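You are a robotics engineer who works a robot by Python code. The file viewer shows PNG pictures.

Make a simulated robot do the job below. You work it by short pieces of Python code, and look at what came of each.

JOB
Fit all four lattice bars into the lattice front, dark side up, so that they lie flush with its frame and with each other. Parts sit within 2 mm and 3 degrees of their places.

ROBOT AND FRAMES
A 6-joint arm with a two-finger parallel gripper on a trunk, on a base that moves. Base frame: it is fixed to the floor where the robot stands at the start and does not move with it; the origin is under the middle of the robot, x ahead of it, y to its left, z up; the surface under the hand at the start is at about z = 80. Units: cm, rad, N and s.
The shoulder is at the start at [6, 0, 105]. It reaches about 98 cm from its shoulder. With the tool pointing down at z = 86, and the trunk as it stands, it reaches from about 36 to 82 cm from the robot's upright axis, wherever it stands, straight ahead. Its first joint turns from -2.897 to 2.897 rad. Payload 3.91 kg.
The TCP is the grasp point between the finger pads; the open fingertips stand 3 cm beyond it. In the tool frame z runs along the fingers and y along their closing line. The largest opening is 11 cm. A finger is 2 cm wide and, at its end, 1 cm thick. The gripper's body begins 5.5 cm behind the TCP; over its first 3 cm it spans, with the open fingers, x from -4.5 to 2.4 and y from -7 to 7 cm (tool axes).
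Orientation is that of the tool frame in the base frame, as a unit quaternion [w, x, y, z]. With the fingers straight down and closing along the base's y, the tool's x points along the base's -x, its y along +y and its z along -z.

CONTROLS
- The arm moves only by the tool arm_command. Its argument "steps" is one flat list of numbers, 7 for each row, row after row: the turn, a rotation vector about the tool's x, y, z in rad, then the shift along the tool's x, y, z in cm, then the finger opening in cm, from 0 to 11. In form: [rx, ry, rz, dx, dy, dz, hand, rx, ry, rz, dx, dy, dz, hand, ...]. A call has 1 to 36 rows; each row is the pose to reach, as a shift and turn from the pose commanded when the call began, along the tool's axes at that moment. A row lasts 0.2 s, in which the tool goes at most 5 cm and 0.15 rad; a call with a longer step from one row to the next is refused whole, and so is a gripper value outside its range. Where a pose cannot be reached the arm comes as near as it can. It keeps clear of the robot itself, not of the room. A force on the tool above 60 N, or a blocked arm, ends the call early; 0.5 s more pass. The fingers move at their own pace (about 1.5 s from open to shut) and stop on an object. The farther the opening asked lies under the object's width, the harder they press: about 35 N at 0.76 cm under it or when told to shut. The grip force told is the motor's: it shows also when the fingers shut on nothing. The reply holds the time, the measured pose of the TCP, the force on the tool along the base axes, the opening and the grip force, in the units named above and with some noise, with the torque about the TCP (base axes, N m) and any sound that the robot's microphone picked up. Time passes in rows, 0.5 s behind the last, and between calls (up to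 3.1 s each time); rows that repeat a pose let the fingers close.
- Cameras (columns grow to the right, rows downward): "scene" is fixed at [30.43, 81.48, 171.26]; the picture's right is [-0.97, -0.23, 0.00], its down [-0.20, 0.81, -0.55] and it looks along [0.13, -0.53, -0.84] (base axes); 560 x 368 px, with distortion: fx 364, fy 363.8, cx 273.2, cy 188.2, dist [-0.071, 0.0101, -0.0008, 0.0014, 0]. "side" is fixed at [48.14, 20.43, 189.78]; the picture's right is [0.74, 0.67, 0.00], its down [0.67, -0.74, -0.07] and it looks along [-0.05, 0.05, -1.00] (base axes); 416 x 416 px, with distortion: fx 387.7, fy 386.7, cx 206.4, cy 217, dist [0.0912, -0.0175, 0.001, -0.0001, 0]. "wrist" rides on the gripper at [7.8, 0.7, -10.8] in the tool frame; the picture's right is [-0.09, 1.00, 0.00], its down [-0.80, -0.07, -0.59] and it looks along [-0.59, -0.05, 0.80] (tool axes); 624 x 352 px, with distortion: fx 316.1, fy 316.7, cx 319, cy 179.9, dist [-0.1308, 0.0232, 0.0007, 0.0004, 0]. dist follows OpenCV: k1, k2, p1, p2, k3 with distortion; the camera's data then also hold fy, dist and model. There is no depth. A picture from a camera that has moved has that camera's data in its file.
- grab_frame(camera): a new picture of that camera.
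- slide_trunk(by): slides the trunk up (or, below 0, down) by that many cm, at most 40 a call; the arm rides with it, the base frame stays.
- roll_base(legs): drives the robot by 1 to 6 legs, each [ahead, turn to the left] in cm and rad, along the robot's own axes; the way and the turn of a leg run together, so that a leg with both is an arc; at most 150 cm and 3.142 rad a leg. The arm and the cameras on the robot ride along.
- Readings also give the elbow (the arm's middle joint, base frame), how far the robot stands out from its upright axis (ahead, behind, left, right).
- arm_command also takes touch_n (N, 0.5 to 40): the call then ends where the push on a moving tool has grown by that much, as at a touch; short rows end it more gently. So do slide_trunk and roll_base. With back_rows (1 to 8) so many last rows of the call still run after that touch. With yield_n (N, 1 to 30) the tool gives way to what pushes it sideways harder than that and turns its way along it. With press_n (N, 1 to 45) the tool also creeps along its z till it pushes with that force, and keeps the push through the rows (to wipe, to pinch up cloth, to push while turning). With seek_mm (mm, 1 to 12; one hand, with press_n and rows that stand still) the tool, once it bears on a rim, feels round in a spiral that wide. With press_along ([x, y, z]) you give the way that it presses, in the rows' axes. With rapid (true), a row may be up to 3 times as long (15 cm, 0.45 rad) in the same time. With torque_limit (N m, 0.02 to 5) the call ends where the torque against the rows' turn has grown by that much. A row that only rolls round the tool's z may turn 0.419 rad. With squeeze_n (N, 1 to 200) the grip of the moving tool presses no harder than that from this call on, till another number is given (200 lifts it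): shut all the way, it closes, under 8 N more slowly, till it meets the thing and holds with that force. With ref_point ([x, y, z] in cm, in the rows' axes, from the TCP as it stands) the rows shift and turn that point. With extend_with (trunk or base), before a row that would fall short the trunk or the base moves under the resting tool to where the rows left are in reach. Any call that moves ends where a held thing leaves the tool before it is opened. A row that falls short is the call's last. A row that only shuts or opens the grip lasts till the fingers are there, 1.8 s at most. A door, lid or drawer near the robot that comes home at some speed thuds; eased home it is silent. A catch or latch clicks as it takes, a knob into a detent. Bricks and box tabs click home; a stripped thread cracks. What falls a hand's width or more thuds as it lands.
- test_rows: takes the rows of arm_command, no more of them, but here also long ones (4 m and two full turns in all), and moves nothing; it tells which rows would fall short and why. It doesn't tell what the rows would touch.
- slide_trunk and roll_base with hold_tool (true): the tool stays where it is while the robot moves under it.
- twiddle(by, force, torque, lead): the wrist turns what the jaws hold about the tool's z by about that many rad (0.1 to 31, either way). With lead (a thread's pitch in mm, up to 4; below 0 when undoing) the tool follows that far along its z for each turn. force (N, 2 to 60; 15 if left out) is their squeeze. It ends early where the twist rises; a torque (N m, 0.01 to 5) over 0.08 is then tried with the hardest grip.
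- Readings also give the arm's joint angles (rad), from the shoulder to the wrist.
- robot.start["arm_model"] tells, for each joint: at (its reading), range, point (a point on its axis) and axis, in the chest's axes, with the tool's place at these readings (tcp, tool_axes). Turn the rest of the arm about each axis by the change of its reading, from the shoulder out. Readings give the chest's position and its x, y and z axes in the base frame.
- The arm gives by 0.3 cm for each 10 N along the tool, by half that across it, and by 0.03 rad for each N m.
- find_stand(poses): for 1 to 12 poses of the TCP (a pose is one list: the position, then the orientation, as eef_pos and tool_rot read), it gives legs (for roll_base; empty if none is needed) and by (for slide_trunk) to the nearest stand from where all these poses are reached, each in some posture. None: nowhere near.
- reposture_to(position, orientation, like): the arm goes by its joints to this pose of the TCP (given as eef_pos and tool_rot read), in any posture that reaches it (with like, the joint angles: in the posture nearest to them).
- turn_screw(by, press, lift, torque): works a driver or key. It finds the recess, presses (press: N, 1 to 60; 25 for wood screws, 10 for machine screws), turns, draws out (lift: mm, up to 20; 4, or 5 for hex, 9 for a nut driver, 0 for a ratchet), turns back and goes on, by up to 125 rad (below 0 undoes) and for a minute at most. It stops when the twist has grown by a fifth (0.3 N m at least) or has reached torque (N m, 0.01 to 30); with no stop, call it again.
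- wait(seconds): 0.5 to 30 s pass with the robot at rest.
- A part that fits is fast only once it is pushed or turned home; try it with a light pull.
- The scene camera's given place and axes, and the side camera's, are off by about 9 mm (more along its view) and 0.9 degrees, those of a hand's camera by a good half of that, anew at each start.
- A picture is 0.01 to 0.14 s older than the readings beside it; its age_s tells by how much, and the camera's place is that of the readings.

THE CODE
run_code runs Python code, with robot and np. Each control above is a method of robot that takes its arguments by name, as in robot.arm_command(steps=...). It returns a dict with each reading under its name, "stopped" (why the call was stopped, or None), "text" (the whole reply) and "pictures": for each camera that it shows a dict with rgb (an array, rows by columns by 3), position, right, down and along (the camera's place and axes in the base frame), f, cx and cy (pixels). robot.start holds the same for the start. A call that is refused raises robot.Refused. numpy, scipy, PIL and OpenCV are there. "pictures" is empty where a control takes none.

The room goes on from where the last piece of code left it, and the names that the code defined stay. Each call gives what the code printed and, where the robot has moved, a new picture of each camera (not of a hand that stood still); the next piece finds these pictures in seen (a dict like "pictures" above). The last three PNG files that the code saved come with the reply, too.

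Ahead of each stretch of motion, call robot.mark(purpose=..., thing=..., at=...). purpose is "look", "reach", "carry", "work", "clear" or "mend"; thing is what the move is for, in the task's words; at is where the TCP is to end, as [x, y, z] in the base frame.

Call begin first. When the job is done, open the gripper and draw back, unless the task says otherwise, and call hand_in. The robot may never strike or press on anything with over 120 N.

Request:
begin()

```text
The code runs in /workdir/runs/start0.
clock: 0.0
eef_pos: [33.59, 26.55, 111.73]
tool_rot: [0.0, 0.0, 1.0, -0.001]
wrist_force: [0.3, -0.3, -1.6]
wrist_torque: [0.01, 0.0, -0.04]
gripper_width: 11.02
grasp_force: 0.0
joint angles: [-0.768, -0.014, 0.0, 2.037, 0.0, 1.119, 0.768]
elbow: [8.15, 2.51, 144.89]
trunk travel left (down, up): [-47.5, 13.5]
robot x, y, heading: [0.01, 0.21, 0.001]
stands out: [39.1, 26.0, 33.5, 26.3]
chest position: [-0.11, 0.04, 104.97]
chest axes: [[1.0, 0.0, 0.0], [0.0, 1.0, 0.0], [0.0, 0.0, 1.0]]
at 0 s; pictures: scene, wrist, side
```

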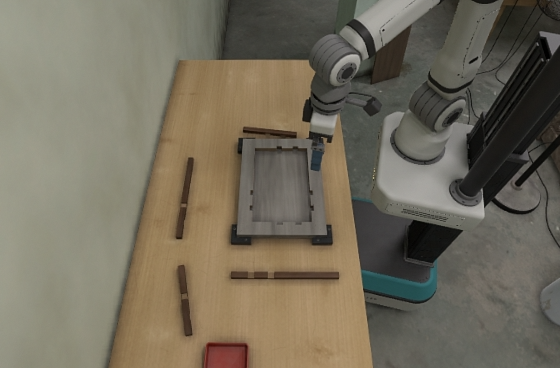

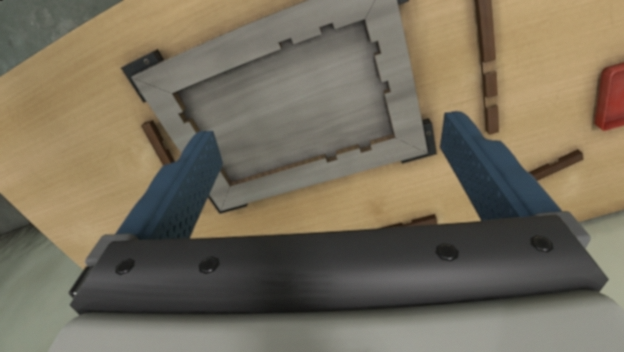

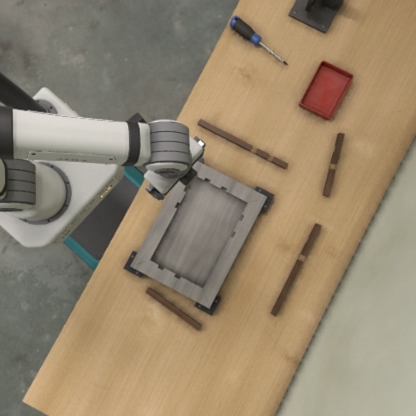

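```python
import numpy as np, cv2
from PIL import Image
st=robot.start
print(st.keys())
for k,v in st.items():
    if k!='pictures': print(k,v)
for c,p in st['pictures'].items():
    print(c,{k:v for k,v in p.items() if k!='rgb'}, p['rgb'].shape)
def zoom(rgb,box,s,name):
    x0,y0,x1,y1=box
    im=cv2.resize(rgb[y0:y1,x0:x1],None,fx=s,fy=s,interpolation=cv2.INTER_CUBIC)
    Image.fromarray(im).save(name)
zoom(st['pictures']['scene']['rgb'],(160,110,360,350),5,'a.png')
zoom(st['pictures']['side']['rgb'],(110,100,360,345),5,'b.png')
zoom(st['pictures']['wrist']['rgb'],(100,0,624,260),3,'c.png')
```

```text
dict_keys(['stopped', 'text', 'clock', 'eef_pos', 'tool_rot', 'wrist_force', 'wrist_torque', 'gripper_width', 'grasp_force', 'joint angles', 'elbow', 'trunk travel left (down, up)', 'robot x, y, heading', 'stands out', 'chest position', 'chest axes', 'pictures', 'arm_model'])
stopped None
text clock: 0.0
eef_pos: [33.59, 26.55, 111.73]
tool_rot: [0.0, 0.0, 1.0, -0.001]
wrist_force: [0.3, -0.3, -1.6]
wrist_torque: [0.01, 0.0, -0.04]
gripper_width: 11.02
grasp_force: 0.0
joint angles: [-0.768, -0.014, 0.0, 2.037, 0.0, 1.119, 0.768]
elbow: [8.15, 2.51, 144.89]
trunk travel left (down, up): [-47.5, 13.5]
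robot x, y, heading: [0.01, 0.21, 0.001]
stands out: [39.1, 26.0, 33.5, 26.3]
chest position: [-0.11, 0.04, 104.97]
chest axes: [[1.0, 0.0, 0.0], [0.0, 1.0, 0.0], [0.0, 0.0, 1.0]]
clock 0.0
eef_pos [33.59, 26.55, 111.73]
tool_rot [0.0, 0.0, 1.0, -0.001]
wrist_force [0.3, -0.3, -1.6]
wrist_torque [0.01, 0.0, -0.04]
gripper_width 11.02
grasp_force 0.0
joint angles [-0.768, -0.014, 0.0, 2.037, 0.0, 1.119, 0.768]
elbow [8.15, 2.51, 144.89]
trunk travel left (down, up) [-47.5, 13.5]
robot x, y, heading [0.01, 0.21, 0.001]
stands out [39.1, 26.0, 33.5, 26.3]
chest position [-0.11, 0.04, 104.97]
chest axes [[1.0, 0.0, 0.0], [0.0, 1.0, 0.0], [0.0, 0.0, 1.0]]
arm_model {'at': [-0.7676, -0.01379, 0.0, 2.03697, 0.0, 1.11841, 0.76742], 'range': [[-2.86234, 2.86234], [-1.46608, 2.05949], [0.0, 0.0], [0.03491, 2.56563], [-2.86234, 2.86234], [-2.00713, 2.00713], [-3.00197, 3.00197]], 'point': [[6.0, 0.0, -15.98], [6.0, 0.0, 0.02], [5.88, -0.12, 12.01], [8.32, 2.24, 40.06], [17.17, 10.78, 38.29], [33.46, 26.49, 27.29], [33.46, 26.49, 20.29]], 'axis': [[0.0, 0.0, -1.0], [-0.6944, 0.7196, 0.0], [0.0, 0.0, 0.0], [-0.6944, 0.7196, 0.0], [0.6473, 0.6245, -0.437], [-0.6944, 0.7196, 0.0], [0.0, 0.0, -1.0]], 'slides': [False, False, False, False, False, False, False], 'tcp': [33.46, 26.49, 6.79], 'tool_axes': [[-1.0, -0.0001, 0.0], [-0.0001, 1.0, 0.0], [0.0, 0.0, -1.0]]}
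scene {'position': array([ 30.43,  81.48, 171.26]), 'right': array([-0.9723, -0.2339,  0.    ]), 'down': array([-0.1958,  0.8139, -0.5471]), 'along': array([ 0.128 , -0.5319, -0.8371]), 'f': 364.0, 'cx': 273.2, 'cy': 188.2, 'fy': 363.8, 'dist': array([-0.071 ,  0.0101, -0.0008,  0.0014,  0.    ]), 'model': 'radial', 'age_s': 0.05} (368, 560, 3)
wrist {'position': array([ 25.69,  27.08, 122.5 ]), 'right': array([0.0877, 0.9961, 0.0014]), 'down': array([ 0.8011, -0.0714,  0.5943]), 'along': array([ 0.5921, -0.0509, -0.8043]), 'f': 316.1, 'cx': 319.0, 'cy': 179.9, 'fy': 316.7, 'dist': array([-0.1308,  0.0232,  0.0007,  0.0004,  0.    ]), 'model': 'radial', 'age_s': 0.04} (352, 624, 3)
side {'position': array([ 48.14,  20.43, 189.78]), 'right': array([0.7417, 0.6708, 0.    ]), 'down': array([ 0.6692, -0.7399, -0.0679]), 'along': array([-0.0455,  0.0503, -0.9977]), 'f': 387.7, 'cx': 206.4, 'cy': 217.0, 'fy': 386.7, 'dist': array([ 0.0912, -0.0175,  0.001 , -0.0001,  0.    ]), 'model': 'radial', 'age_s': 0.038} (416, 416, 3)
at 0 s; pictures: a.png, b.png, c.png
```

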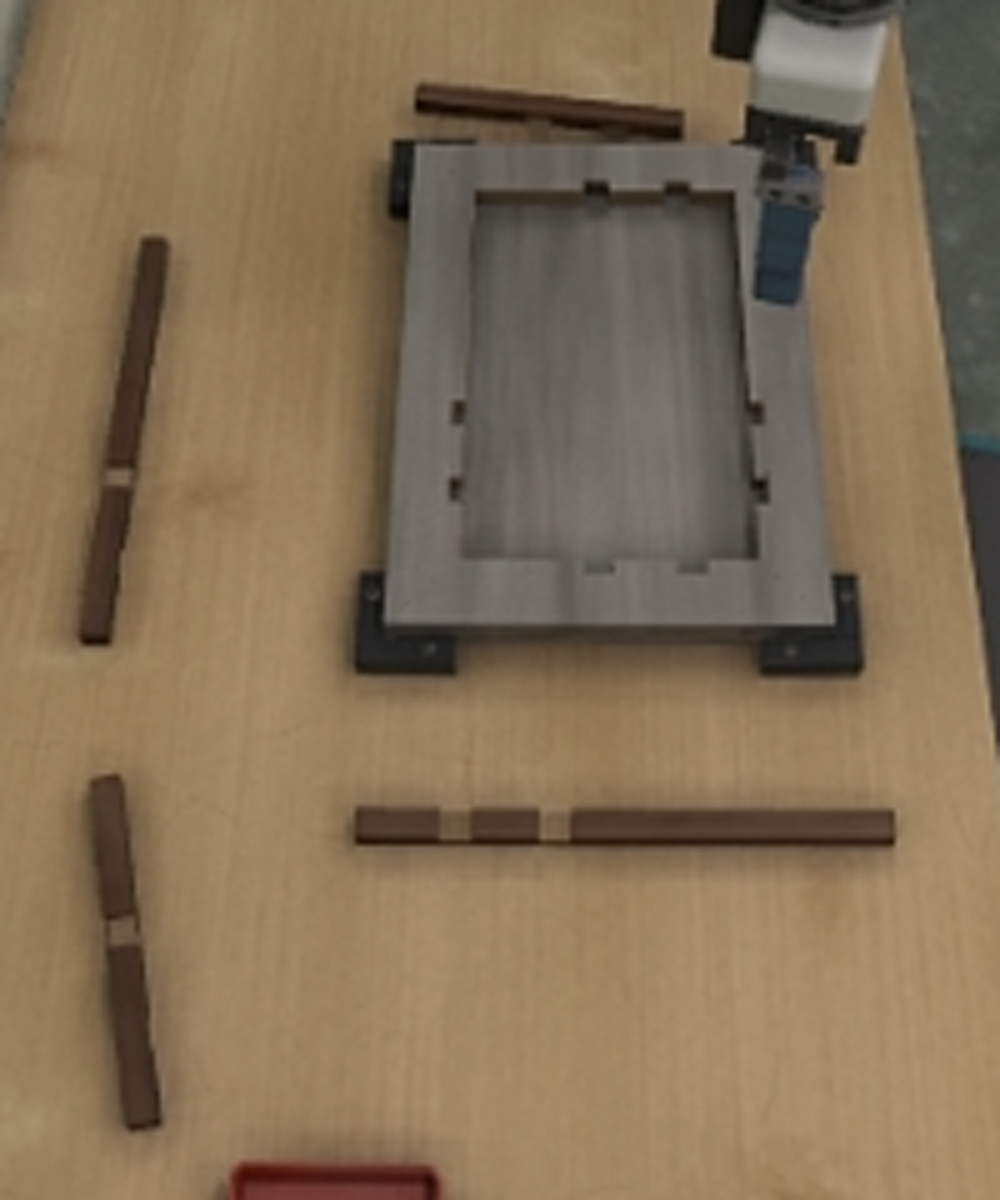

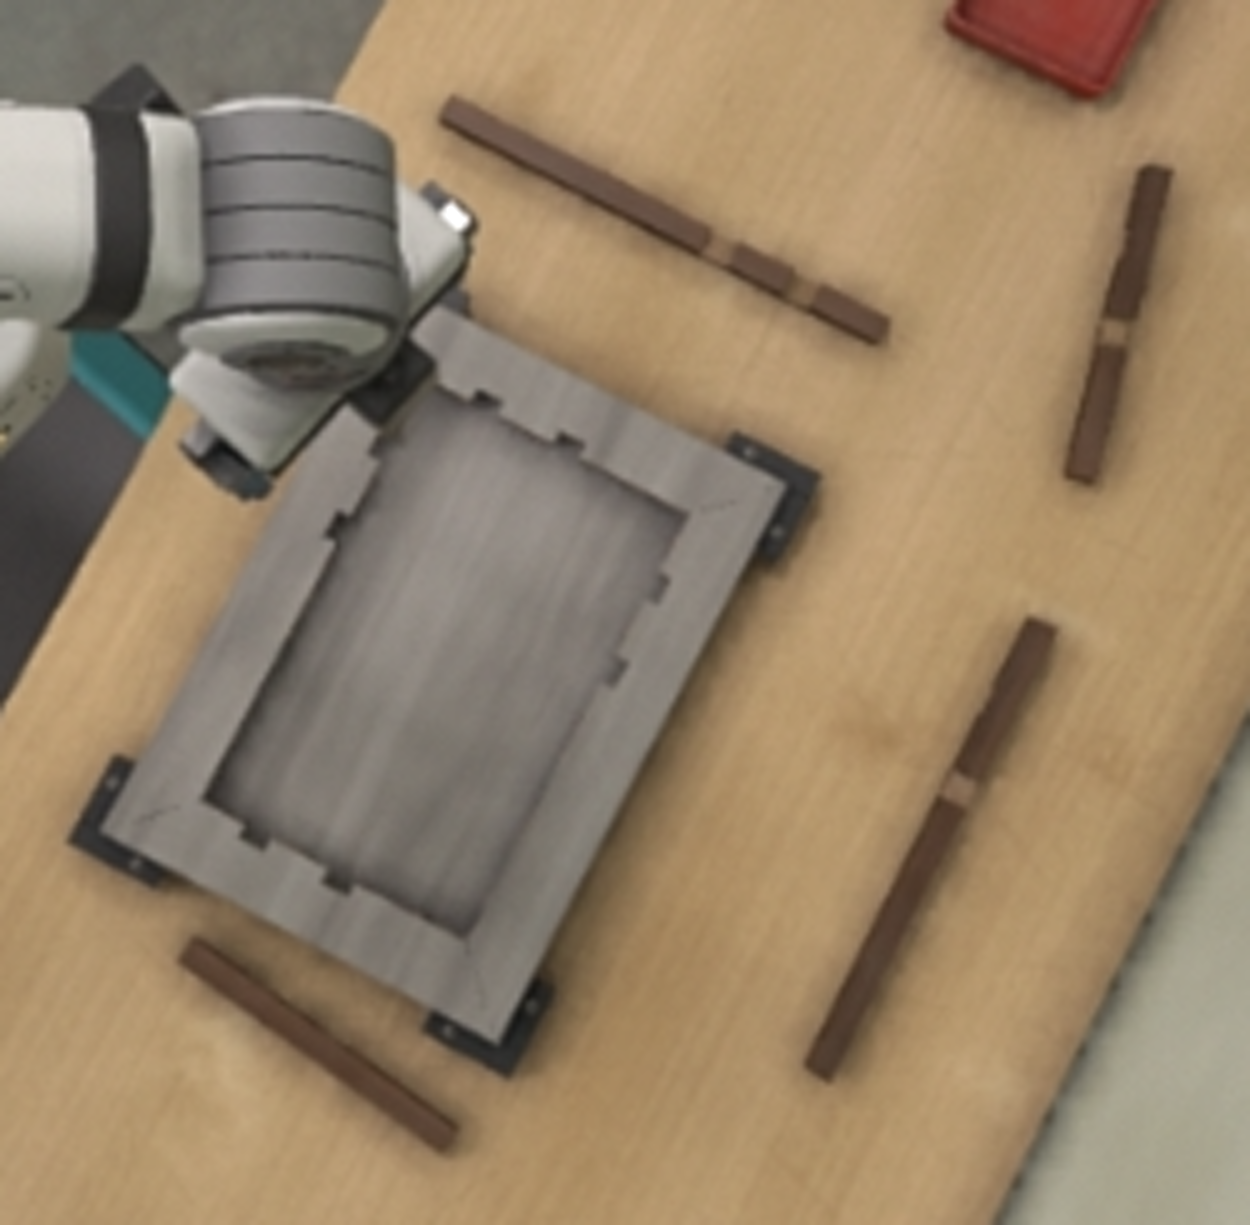

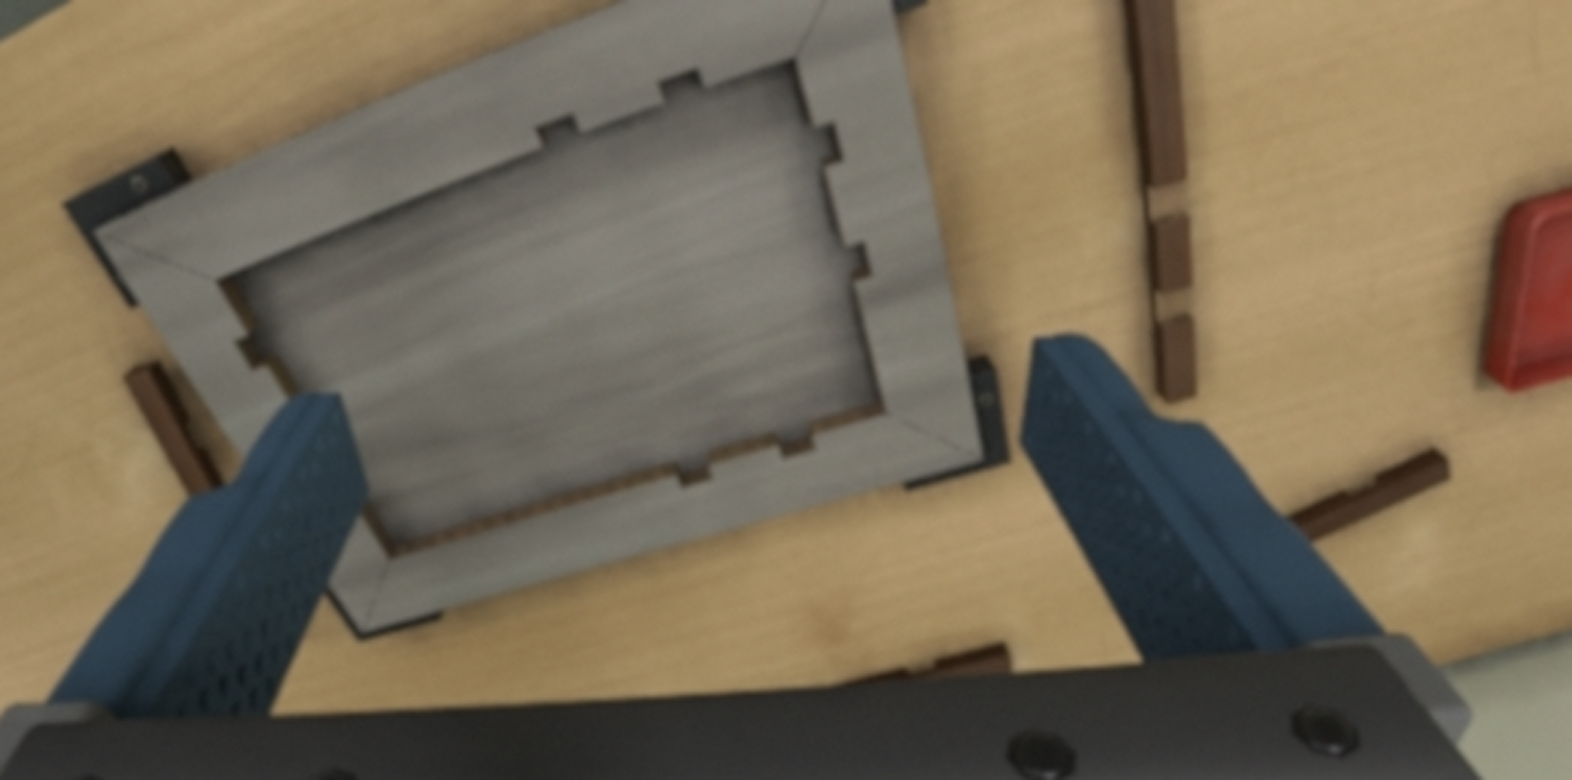

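```python
def avg(cam,n=8):
    ims=[];p=None
    for i in range(n):
        r=robot.grab_frame(camera=cam)
        p=r['pictures'][cam]; ims.append(p['rgb'].astype(np.float32))
    q=dict(p); q['rgb']=np.mean(ims,0); q['std']=np.std(ims,0).mean(); q['r']={k:v for k,v in r.items() if k!='pictures'}
    return q
P0={c:avg(c,10) for c in ['scene','side','wrist']}
for c in P0: print(c,P0[c]['std'],P0[c]['position'],P0[c]['r'])
def zoom(rgb,box,s,name,gamma=1.0,grid=None):
    x0,y0,x1,y1=box
    im=cv2.resize(rgb[y0:y1,x0:x1].astype(np.float32),None,fx=s,fy=s,interpolation=cv2.INTER_CUBIC)
    im=(np.clip(im/255,0,1)**gamma*255).astype(np.uint8)
    im=np.ascontiguousarray(im)
    if grid:
        for x in range((x0//grid+1)*grid,x1,grid):
            X=int((x-x0+0.5)*s); cv2.line(im,(X,0),(X,8),(255,255,0),1); cv2.putText(im,str(x),(X-12,20),0,0.4,(255,255,0),1)
        for y in range((y0//grid+1)*grid,y1,grid):
            Y=int((y-y0+0.5)*s); cv2.line(im,(0,Y),(8,Y),(255,255,0),1); cv2.putText(im,str(y),(10,Y+4),0,0.4,(255,255,0),1)
    if name: Image.fromarray(im).save(name)
    return im
zoom(P0['scene']['rgb'],(165,115,350,345),6,'a.png',0.7,10)
zoom(P0['side']['rgb'],(115,110,355,340),6,'b.png',0.7,10)
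zoom(P0['wrist']['rgb'],(110,0,600,250),3,'c.png',0.7,20)
```

```text
scene 0.70631975 [ 30.43  81.48 171.26] {'stopped': None, 'text': 'taken', 'taken': ''}
side 0.7623272 [ 48.14  20.43 189.78] {'stopped': None, 'text': 'taken', 'taken': ''}
wrist 2.8335598 [ 25.69  27.08 122.5 ] {'stopped': None, 'text': 'taken', 'taken': ''}
at 0 s; pictures: a.png, b.png, c.png
```

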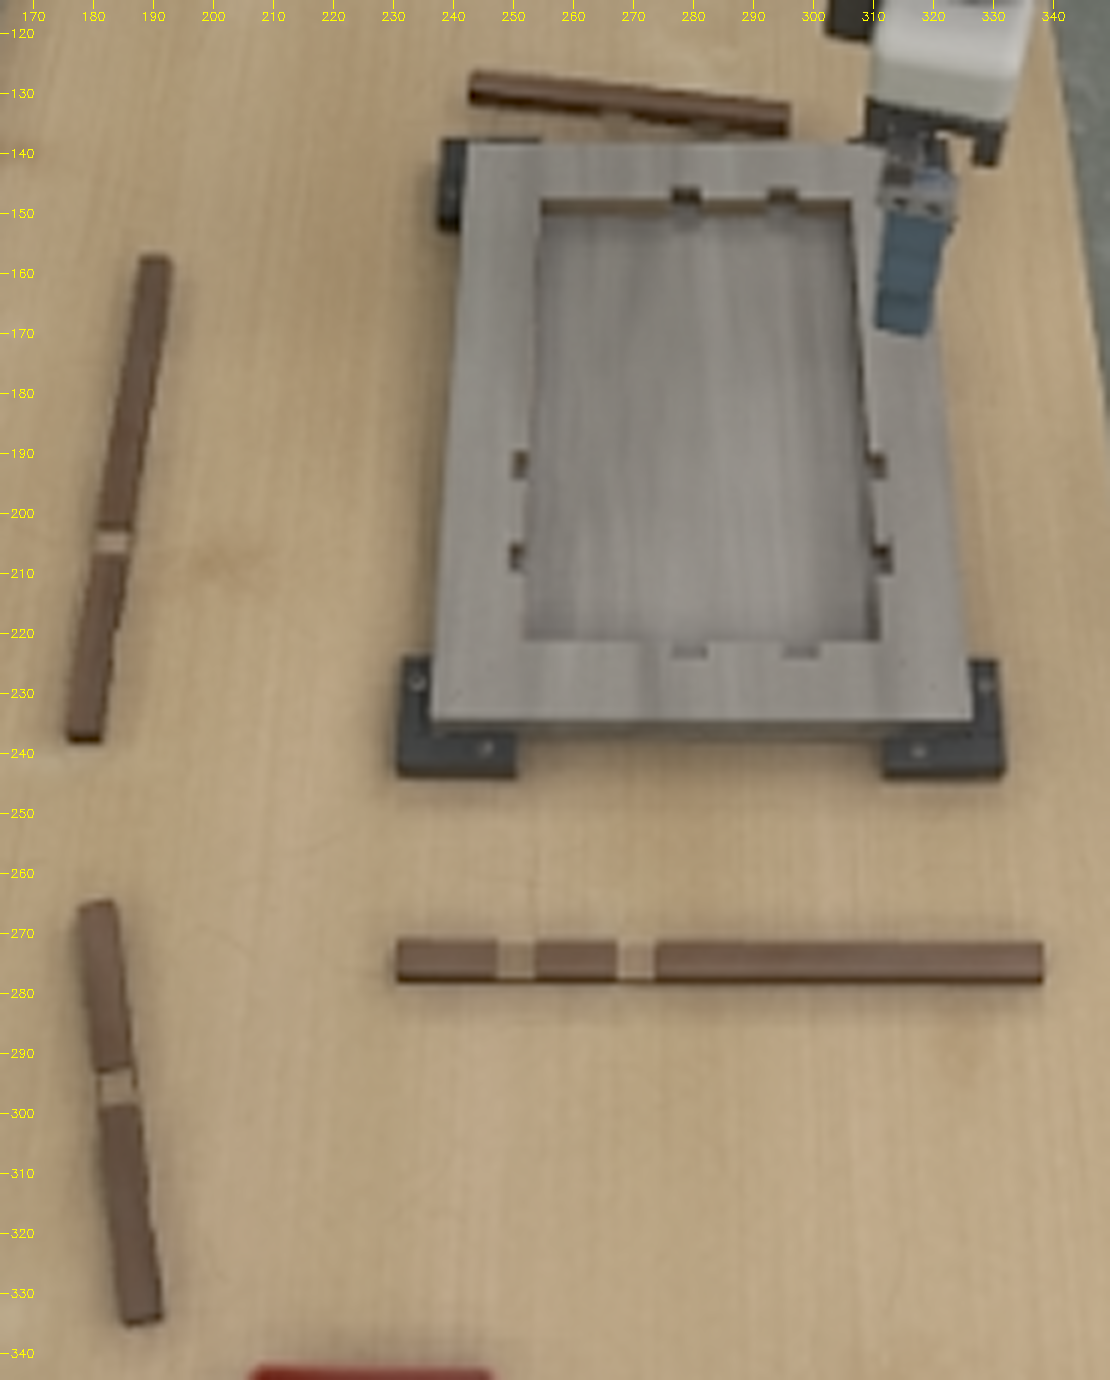

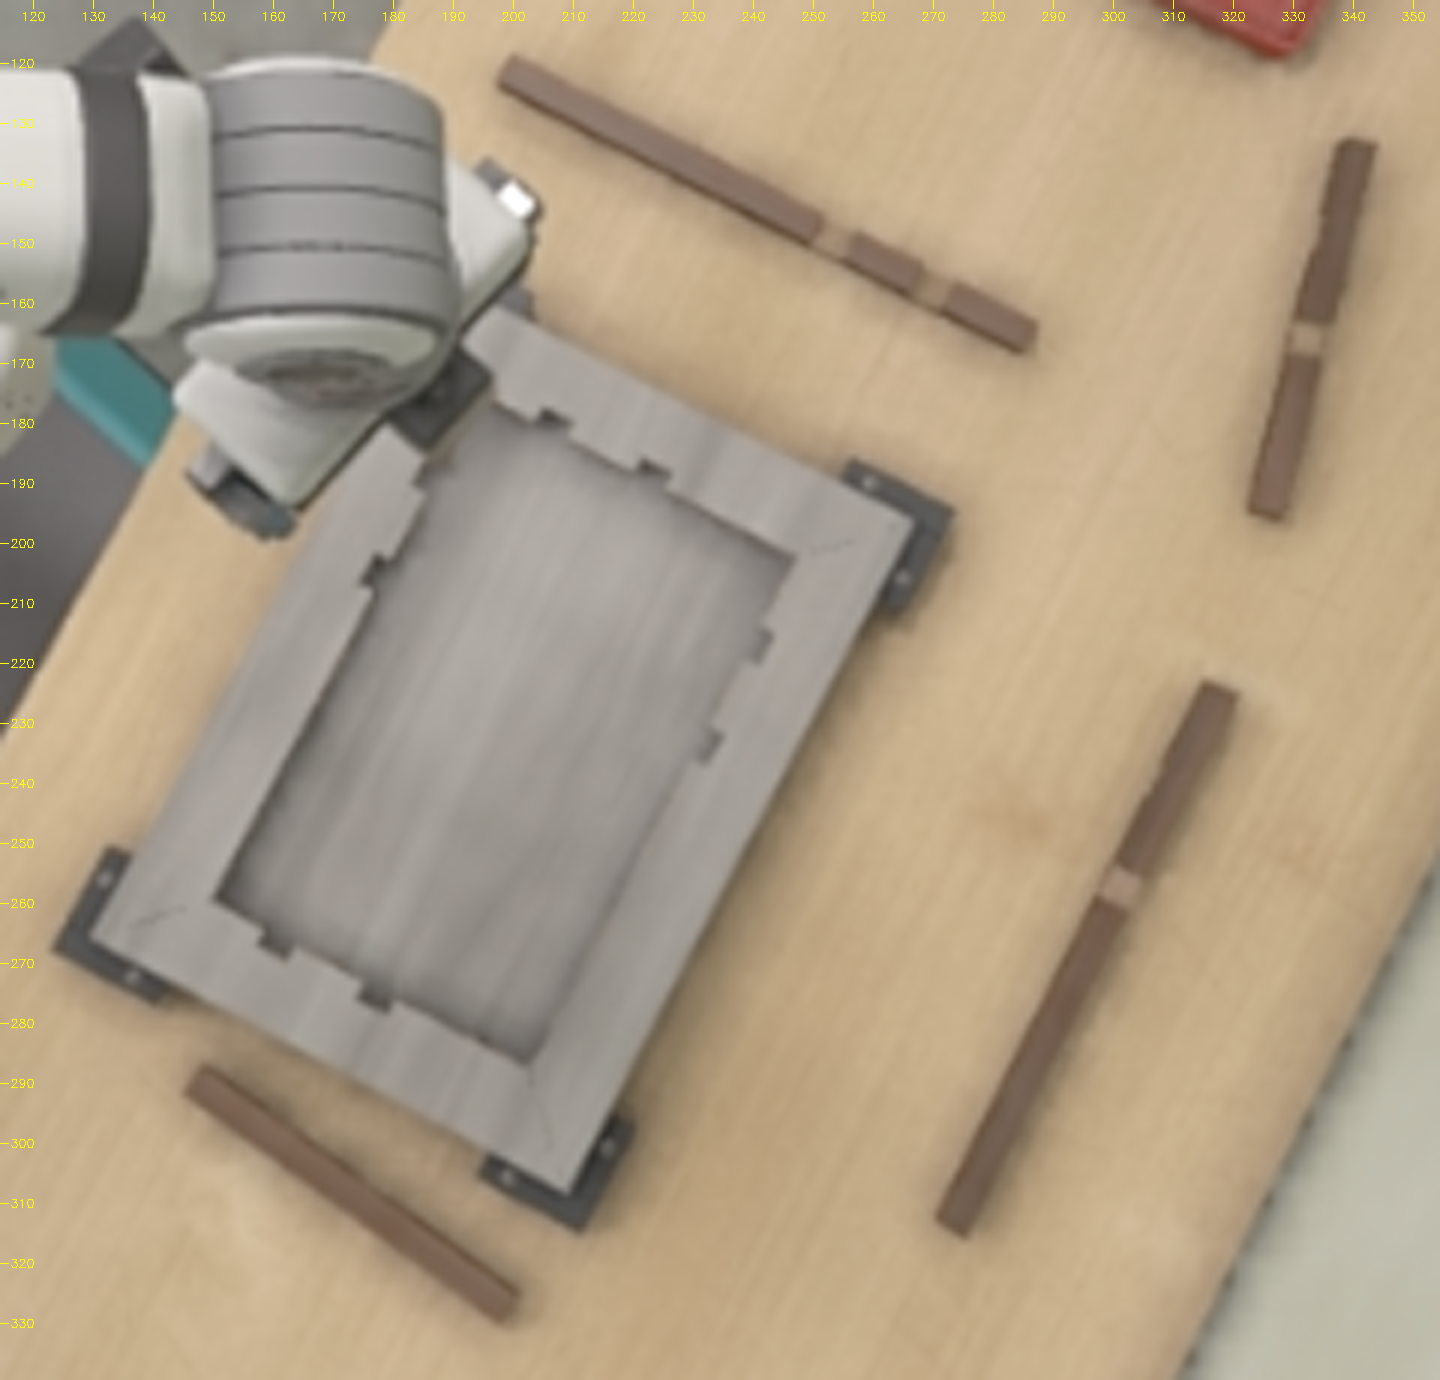

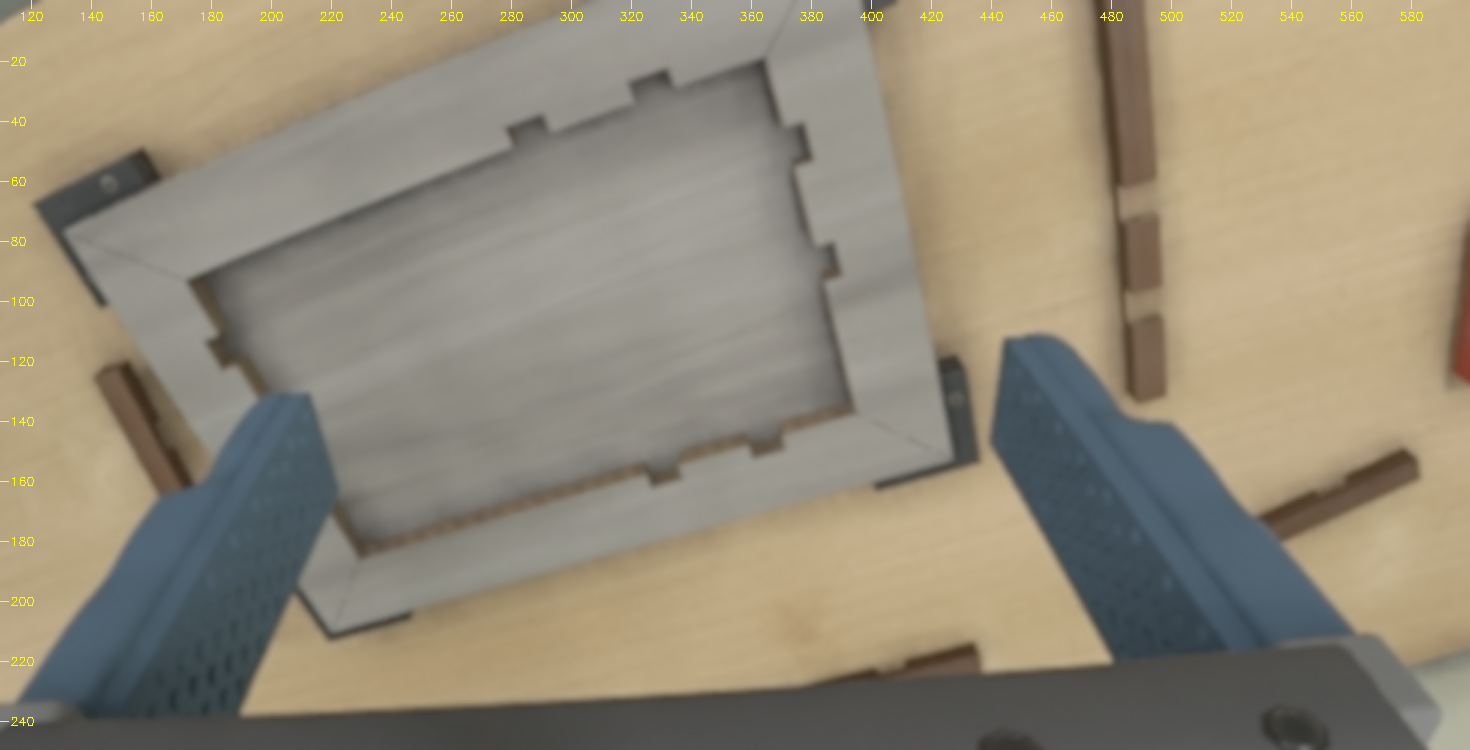

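```python
from scipy.spatial.transform import Rotation as Rot
from scipy.optimize import least_squares
def camRt(p):
    R=np.array([p['right'],p['down'],p['along']],float)
    U,_,Vt=np.linalg.svd(R); R=U@Vt
    return R,np.array(p['position'],float)
def proj(p,X,Rt=None):
    R,t=Rt if Rt is not None else camRt(p)
    X=np.asarray(X,float); c=(X-t)@R.T
    x=c[...,0]/c[...,2]; y=c[...,1]/c[...,2]
    k1,k2,p1,p2,k3=p['dist']; r2=x*x+y*y; d=1+k1*r2+k2*r2*r2+k3*r2**3
    xd=x*d+2*p1*x*y+p2*(r2+2*x*x); yd=y*d+p1*(r2+2*y*y)+2*p2*x*y
    return np.stack([p['f']*xd+p['cx'],p['fy']*yd+p['cy']],-1)
def ray(p,uv,Rt=None):
    R,t=Rt if Rt is not None else camRt(p)
    K=np.array([[p['f'],0,p['cx']],[0,p['fy'],p['cy']],[0,0,1.]])
    n=cv2.undistortPointsIter(np.array(uv,float).reshape(-1,1,2),K,np.array(p['dist'],float),None,None,(3,50,1e-9)).reshape(-1,2)
    d=np.c_[n,np.ones(len(n))]@R
    return t,d
def onz(p,uv,z,Rt=None):
    t,d=ray(p,uv,Rt); return t+d*((z-t[2])/d[:,2])[:,None]
def tri(obs):
    A=np.zeros((3,3));b=np.zeros(3)
    for p,uv in obs:
        t,d=ray(p,uv); d=d[0]/np.linalg.norm(d[0]); M=np.eye(3)-np.outer(d,d); A+=M;b+=M@t
    X=np.linalg.solve(A,b)
    return X,[np.round(proj(p,X)-uv,1) for p,uv in obs]
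S,D,W=P0['scene'],P0['side'],P0['wrist']
pts={'A':[(S,(242.5,138.5)),(D,(209,308)),(W,(220,210.5))],
'B':[(D,(129.5,265.5)),(W,(131.5,77))],
'D':[(S,(236.3,234.3)),(D,(267,196.5)),(W,(427,153.3))],
'a':[(S,(254.7,147.8)),(D,(202.5,287)),(W,(229.5,185.3))],
'b':[(S,(306.3,148)),(D,(150,259.5)),(W,(172.5,93))],
'c':[(S,(311,221.2)),(W,(364.5,19))],
'd':[(S,(251.7,221)),(D,(247,202.7)),(W,(394.5,137))],
'LA_end':[(S,(230.7,274)),(D,(286.3,165.5)),(W,(492.5,132.5))],
'LB_end':[(S,(178.5,237)),(D,(318,223.7)),(W,(435.5,220))],
'SC_end':[(S,(188,334.5)),(D,(341,133)),(W,(581.5,156))],
'SD_end':[(S,(296,133)),(D,(147,289.5)),(W,(145,124))],
}
for k,v in pts.items():
    X,e=tri(v); print(k,np.round(X,2),e)
```

```text
A [59.59  7.66 82.11] [array([-3.5, -2.8]), array([-2.9, -1.7]), array([ 3.3, -4.1])]
B [36.22  1.58 82.7 ] [array([-1.8, -0.1]), array([3.3, 2.2])]
D [51.36 41.42 82.  ] [array([-3.5, -1.5]), array([-1.6, -1.1]), array([ 0.9, -3.4])]
a [54.6  10.6  81.99] [array([-3.3, -2.3]), array([-2.7, -1.3]), array([ 3.2, -3.8])]
b [38.73  6.29 81.21] [array([-3.4, -2.1]), array([-2.9, -1.1]), array([ 4.5, -4.4])]
c [31.9  32.23 81.  ] [array([-1.8, -0.9]), array([ 0.8, -4.8])]
d [48.39 36.38 81.69] [array([-3.3, -1.3]), array([-1.7, -1. ]), array([ 1. , -3.2])]
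LA_end [49.66 52.09 80.24] [array([-2.8, -1. ]), array([-1.3, -1. ]), array([ 0.3, -2.2])]
LB_end [67.   45.32 80.6 ] [array([-3.4, -1.7]), array([-2. , -0.9]), array([ 1.2, -2.7])]
SC_end [54.92 69.19 80.83] [array([-2.5, -1.1]), array([-0.8, -1.3]), array([-0.6, -1.6])]
SD_end [43.49 -0.52 79.82] [array([-3.5, -2.3]), array([-3.3, -1.5]), array([ 4.3, -3.8])]
at 0 s; pictures: none, as the robot has not moved
```

```python
from scipy.ndimage import map_coordinates, gaussian_filter1d
def corr(p,d):
    R,t=camRt(p)
    return Rot.from_rotvec(d[:3]).as_matrix()@R, t+d[3:]
names=list(pts)
X0=np.array([tri(pts[k])[0] for k in names])
cams=[S,D,W]
def res(x):
    dc=x[:18].reshape(3,6); X=x[18:].reshape(-1,3); r=[]
    for k,Xk in zip(names,X):
        for p,uv in pts[k]:
            i=[id(c) for c in cams].index(id(p))
            r+=list((proj(p,Xk,corr(p,dc[i]))-uv)/0.5)
    for i,s in enumerate([1,1,0.55]):
        r+=list(dc[i,:3]/(0.009*s))+list(dc[i,3:]/(0.55*s))
    z=X[:7,2]; r+=list((z-z.mean())/0.02)
    z=X[7:,2]; r+=list((z-z.mean())/0.2)
    return np.array(r)
o=least_squares(res,np.r_[np.zeros(18),X0.ravel()])
dc0=o.x[:18].reshape(3,6); print(np.round(dc0,4),o.cost)
for k,X in zip(names,o.x[18:].reshape(-1,3)): print(k,np.round(X,2))
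RS=corr(S,dc0[0]);RD=corr(D,dc0[1]);RW=corr(W,dc0[2])
zb=81
print('side bars',np.round(onz(D,[(199.3,121.5),(286.3,165.5),(318,223.7),(273.3,314),(341,133),(326,195.5),(147,289.5),(199.5,328)],zb,RD),2))
print('table edge',np.round(onz(D,[(178,113),(116,231),(24,402),(208,5)],80,RD),2))
zoom(P0['scene']['rgb'],(300,100,560,368),4,'a.png',0.7,20)
zoom(P0['side']['rgb'],(0,0,416,416),3,'b.png',0.7,20)
```

```text
[[-0.01    0.0066  0.0089 -0.0286 -0.3259  0.3274]
 [-0.0037  0.0056 -0.0063 -0.2703 -0.204   0.0888]
 [-0.0024  0.0023  0.0004  0.0904  0.1603 -0.1259]] 6.644174981170704
A [59.27  7.56 83.22]
B [35.64  1.71 83.22]
D [50.98 40.89 83.22]
a [54.25 10.54 83.22]
b [38.54  6.6  83.22]
c [32.06 31.92 83.22]
d [47.95 35.94 83.22]
LA_end [49.27 51.37 81.43]
LB_end [66.55 44.79 81.44]
SC_end [54.55 68.4  81.58]
SD_end [43.27 -0.28 81.43]
side bars [[22.42 44.68 81.  ]
 [49.26 51.56 81.  ]
 [66.62 44.94 81.  ]
 [73.64 17.92 81.  ]
 [54.59 68.58 81.  ]
 [63.1  52.42 81.  ]
 [43.35 -0.34 81.  ]
 [61.12  1.59 81.  ]]
table edge [[ 15.96  42.67  80.  ]
 [ 25.73   5.71  80.  ]
 [ 38.87 -43.53  80.  ]
 [  1.46  71.86  80.  ]]
at 0 s; pictures: a.png, b.png
```

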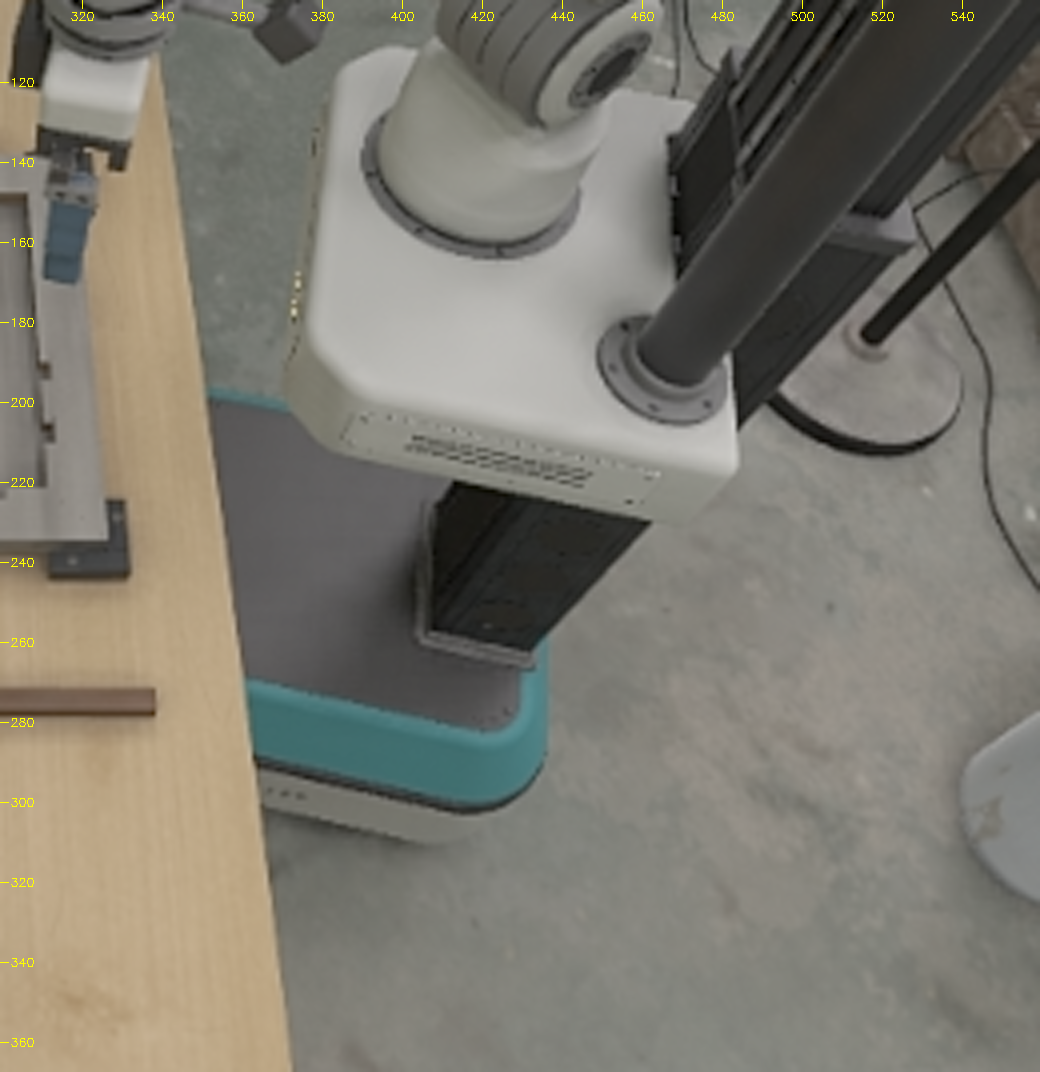

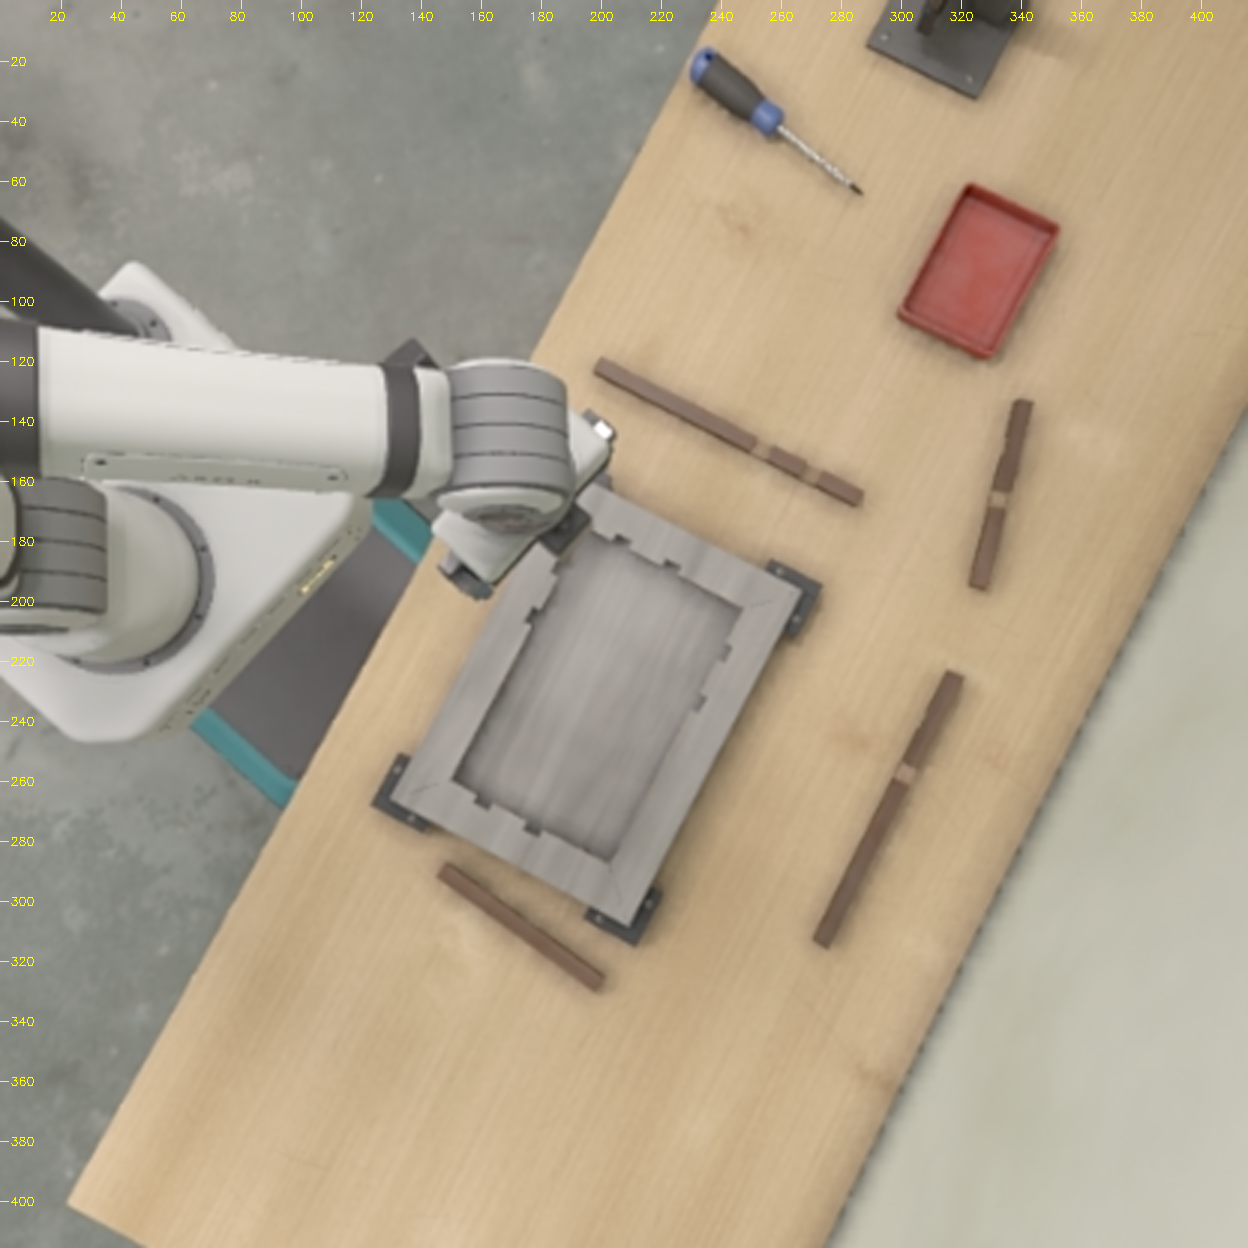

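```python
def quat_yaw(psi):
    R=Rot.from_rotvec([0,0,psi])*Rot.from_quat([0,1,0,0])
    q=R.as_quat(); return [float(q[3]),float(q[0]),float(q[1]),float(q[2])]
print(quat_yaw(0))
print('plate side',np.round(onz(D,[(43,87),(117,163),(40,243),(22,244),(124,172),(50,243)],89,RD),1))
print('plate scene',np.round(onz(S,[(391,198),(377,184),(386,118),(395,112),(483,217)],89,RS),1))
print('plate scene low',np.round(onz(S,[(384,211),(370,197),(472,231)],82,RS),1))
d2r=np.pi/180
poses={'A':([35.8,48.1,83.3],14.4),'Ap':([39.3,20.3,85],104),'C':([60,58.3,83.3],-62),'C2':([60,58.3,83.3],118),'Cp':([42.5,30,85],14),'B':([70.1,31.4,83.3],104.5),'Bp':([44,21.5,85],104),'D':([52,0.6,83.3],6),'Dp':([44,24,85],14)}
for k,(p,a) in poses.items():
    r=robot.find_stand(poses=[p+quat_yaw(a*d2r)]); print(k,r['text'])
r=robot.find_stand(poses=[p+quat_yaw(a*d2r) for p,a in poses.values()]+[[60,58.3,92]+quat_yaw(118*d2r)]); print(r)
```

```text
[0.0, 0.0, 1.0, 0.0]
plate side [[-12.1  22.3  89. ]
 [ 15.6  20.2  89. ]
 [ 15.3  -8.1  89. ]
 [ 12.1 -11.3  89. ]
 [ 18.6  19.7  89. ]
 [ 17.1  -6.5  89. ]]
plate scene [[ 12.4  23.   89. ]
 [ 16.5  19.3  89. ]
 [ 15.9  -6.9  89. ]
 [ 13.3 -10.3  89. ]
 [-12.1  23.1  89. ]]
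plate scene low [[ 12.5  23.   82. ]
 [ 16.9  19.2  82. ]
 [-12.3  23.6  82. ]]
A legs: []
by: 0.0
Ap legs: []
by: 0.0
C legs: [[0.0, 0.785], [21.21, 0.0], [0.0, -0.785]]
by: 10.0
C2 legs: [[0.0, 0.785], [21.21, 0.0], [0.0, -0.785]]
by: 10.0
Cp legs: []
by: 0.0
B legs: [[0.0, 0.785], [10.61, 0.0], [0.0, -0.785]]
by: 10.0
Bp legs: []
by: 0.0
D legs: []
by: 0.0
Dp legs: []
by: 0.0
{'stopped': None, 'text': 'legs: [[0.0, -1.571], [-30.0, 0.0], [0.0, 1.571]]\nby: 10.0', 'legs': [[0.0, -1.571], [-30.0, 0.0], [0.0, 1.571]], 'by': 10.0, 'pictures': {}}
at 0 s; pictures: scene, wrist, side
```

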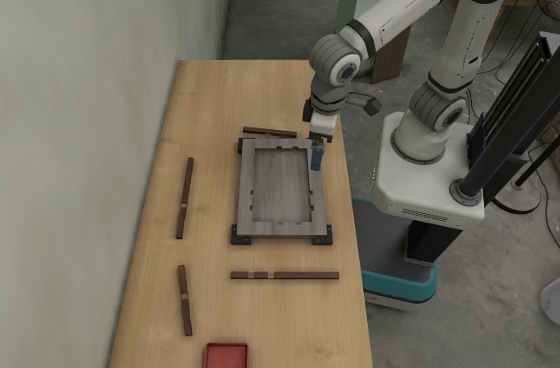

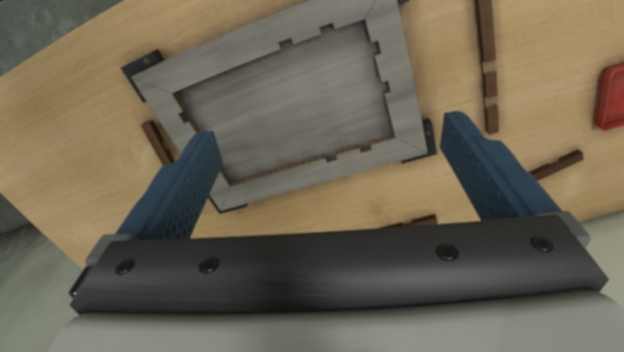

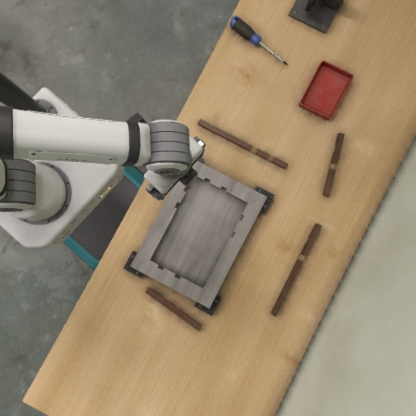

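```python
print('stand disc',np.round(onz(S,[(493,197),(520,213),(540,195),(518,186)],2,RS),1))
print('bucket',np.round(onz(S,[(541,296),(550,316)],25,RS),1))
print('base top corners',np.round(onz(S,[(435,283),(360,272),(352,198),(435,262)],30,RS),1))
AM=robot.start['arm_model']
def fk(q):
    R=np.eye(3);t=np.zeros(3)
    for qi,a0,p,ax in zip(q,AM['at'],AM['point'],AM['axis']):
        ax=np.array(ax,float);p=np.array(p,float)
        if np.linalg.norm(ax)<0.5: continue
        Ri=Rot.from_rotvec(ax/np.linalg.norm(ax)*(qi-a0)).as_matrix()
        t=t+R@(p-Ri@p); R=R@Ri
    return R@np.array(AM['tool_axes']).T, R@np.array(AM['tcp'])+t
def Ryaw(psi): return Rot.from_rotvec([0,0,psi]).as_matrix()@np.diag([-1.,1,-1])
def ik(pos,psi,base=(0,0,0),zc=105):
    Rb=Rot.from_rotvec([0,0,base[2]]).as_matrix()
    p=Rb.T@(np.array(pos)-[base[0],base[1],zc]); Rt=Rb.T@Ryaw(psi)
    th=np.arctan2(p[1],p[0]-6)
    def f(x):
        q=[x[0],x[1],0,x[2],x[3],x[4],x[5]]; R,t=fk(q)
        return np.r_[t-p,30*Rot.from_matrix(R@Rt.T).as_rotvec()]
    o=least_squares(f,[-th,0.6,1.6,0,0.9,th-(psi-base[2])])
    return np.round(o.x,2),round(np.linalg.norm(o.fun),2)
for L,T in [(6,0.8),(5.5,0.9),(6,1.0)]:
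    b=(L*np.sin(T)/T,L*(1-np.cos(T))/T,T); print(L,T,np.round(b,2))
    Rb=Rot.from_rotvec([0,0,T]).as_matrix()[:2,:2]
    n=np.array([np.cos(14.8*d2r),np.sin(14.8*d2r)])
    print(' plate gap',[round(26.3-n@(Rb@np.array(c)+b[:2]),1) for c in [(16.5,19.3),(16.5,-7),(13.3,-10.8),(-12,-11)]])
    for k,(p,a) in poses.items(): print('  ',k,ik(p,a*d2r,b))
```

```text
stand disc [[-63.4 -53.    2. ]
 [-77.7 -45.8   2. ]
 [-91.  -61.3   2. ]
 [-78.8 -64.6   2. ]]
bucket [[-67.5  11.7  25. ]
 [-70.1  19.6  25. ]]
base top corners [[-21.1  18.3  30. ]
 [  9.2  20.7  30. ]
 [ 17.1 -14.1  30. ]
 [-20.9   9.   30. ]]
6 0.8 [5.38 2.27 0.8 ]
 plate gap [np.float64(16.3), np.float64(2.8), np.float64(3.6), np.float64(25.1)]
   A (array([-0.21,  0.66,  1.96, -0.  ,  0.51,  0.76]), np.float64(0.0))
   Ap (array([ 0.37,  0.41,  2.47,  0.  ,  0.27, -1.38]), np.float64(0.0))
   C (array([ 0.  ,  1.14,  0.93, -0.  ,  1.07,  1.88]), np.float64(0.0))
   C2 (array([ 0.  ,  1.14,  0.93,  0.  ,  1.07, -1.26]), np.float64(0.0))
   Cp (array([ 0.18,  0.51,  2.24, -0.  ,  0.4 ,  0.37]), np.float64(0.0))
   B (array([ 0.41,  0.96,  1.32,  0.  ,  0.86, -1.43]), np.float64(0.0))
   Bp (array([ 0.39,  0.47,  2.33, -0.  ,  0.35, -1.41]), np.float64(0.0))
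   D (array([ 0.94,  0.58,  2.16, -0.  ,  0.4 , -0.24]), np.float64(0.0))
   Dp (array([ 0.33,  0.48,  2.3 , -0.  ,  0.36,  0.22]), np.float64(0.0))
5.5 0.9 [4.79 2.31 0.9 ]
 plate gap [np.float64(19.4), np.float64(3.7), np.float64(4.0), np.float64(24.1)]
   A (array([-0.08,  0.67,  1.96,  0.  ,  0.52,  0.73]), np.float64(0.0))
   Ap (array([ 0.49,  0.42,  2.44,  0.  ,  0.28, -1.41]), np.float64(0.0))
   C (array([0.12, 1.16, 0.9 , 0.  , 1.09, 1.87]), np.float64(0.0))
   C2 (array([ 0.12,  1.16,  0.9 , -0.  ,  1.09, -1.28]), np.float64(0.0))
   Cp (array([ 0.31,  0.51,  2.22, -0.  ,  0.41,  0.35]), np.float64(0.0))
   B (array([ 0.52,  0.98,  1.28,  0.  ,  0.88, -1.45]), np.float64(0.0))
   Bp (array([ 0.51,  0.48,  2.3 , -0.  ,  0.36, -1.43]), np.float64(0.0))
   D (array([ 1.05,  0.59,  2.13,  0.  ,  0.42, -0.25]), np.float64(0.0))
   Dp (array([ 0.45,  0.49,  2.27, -0.  ,  0.38,  0.2 ]), np.float64(0.0))
6 1.0 [5.05 2.76 1.  ]
 plate gap [np.float64(21.6), np.float64(3.8), np.float64(3.6), np.float64(22.1)]
   A (array([0.03, 0.66, 1.97, 0.  , 0.51, 0.72]), np.float64(0.0))
   Ap (array([ 0.62,  0.42,  2.45, -0.  ,  0.28, -1.43]), np.float64(0.0))
   C (array([0.23, 1.14, 0.93, 0.  , 1.07, 1.86]), np.float64(0.0))
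   C2 (array([ 0.23,  1.14,  0.93, -0.  ,  1.07, -1.29]), np.float64(0.0))
   Cp (array([0.42, 0.51, 2.23, 0.  , 0.4 , 0.33]), np.float64(0.0))
   B (array([ 0.64,  0.97,  1.29, -0.  ,  0.88, -1.46]), np.float64(0.0))
   Bp (array([ 0.63,  0.48,  2.31,  0.  ,  0.36, -1.45]), np.float64(0.0))
   D (array([ 1.16,  0.6 ,  2.12,  0.  ,  0.42, -0.27]), np.float64(0.0))
   Dp (array([ 0.57,  0.49,  2.28, -0.  ,  0.38,  0.18]), np.float64(0.0))
at 0 s; pictures: none, as the robot has not moved
```

```python
robot.mark(purpose='reach',thing='lattice bars (stand from which all four are in reach)',at=[33.6,26.5,111.7])
r=robot.roll_base(legs=[[5.5,0.9]],hold_tool=True)
print(r['text'])
P1={c:avg(c,10) for c in ['scene','side','wrist']}
for k in ['position','right','down','along']: print(k,P1['wrist'][k])
```

```text
clock: 7.5
eef_pos: [32.93, 27.06, 111.81]
tool_rot: [-0.001, -0.014, 1.0, 0.002]
wrist_force: [-0.3, -0.1, -0.3]
wrist_torque: [-0.01, -0.05, 0.01]
gripper_width: 11.02
grasp_force: 0.1
joint angles: [0.056, -0.166, 0.0, 2.189, 0.005, 1.117, 0.698]
elbow: [6.81, 3.89, 145.06]
the trunk leant on something, up to 26 N
trunk travel left (down, up): [-47.5, 13.5]
robot x, y, heading: [4.63, 1.51, 0.783]
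stands out: [43.6, 26.0, 26.3, 26.3]
chest position: [4.74, 1.43, 104.97]
chest axes: [[0.7085, 0.7057, 0.0001], [-0.7057, 0.7085, 0.0], [-0.0001, 0.0, 1.0]]
stops so far: 1
stopped in leg 1: the robot was blocked (no touch is felt); the commanded pose is now the measured one
position [ 24.94  27.4  122.61]
right [0.0628 0.998  0.0032]
down [ 0.8038 -0.0525  0.5926]
along [ 0.5916 -0.0347 -0.8055]
at 7 s; pictures: scene, wrist, side
```

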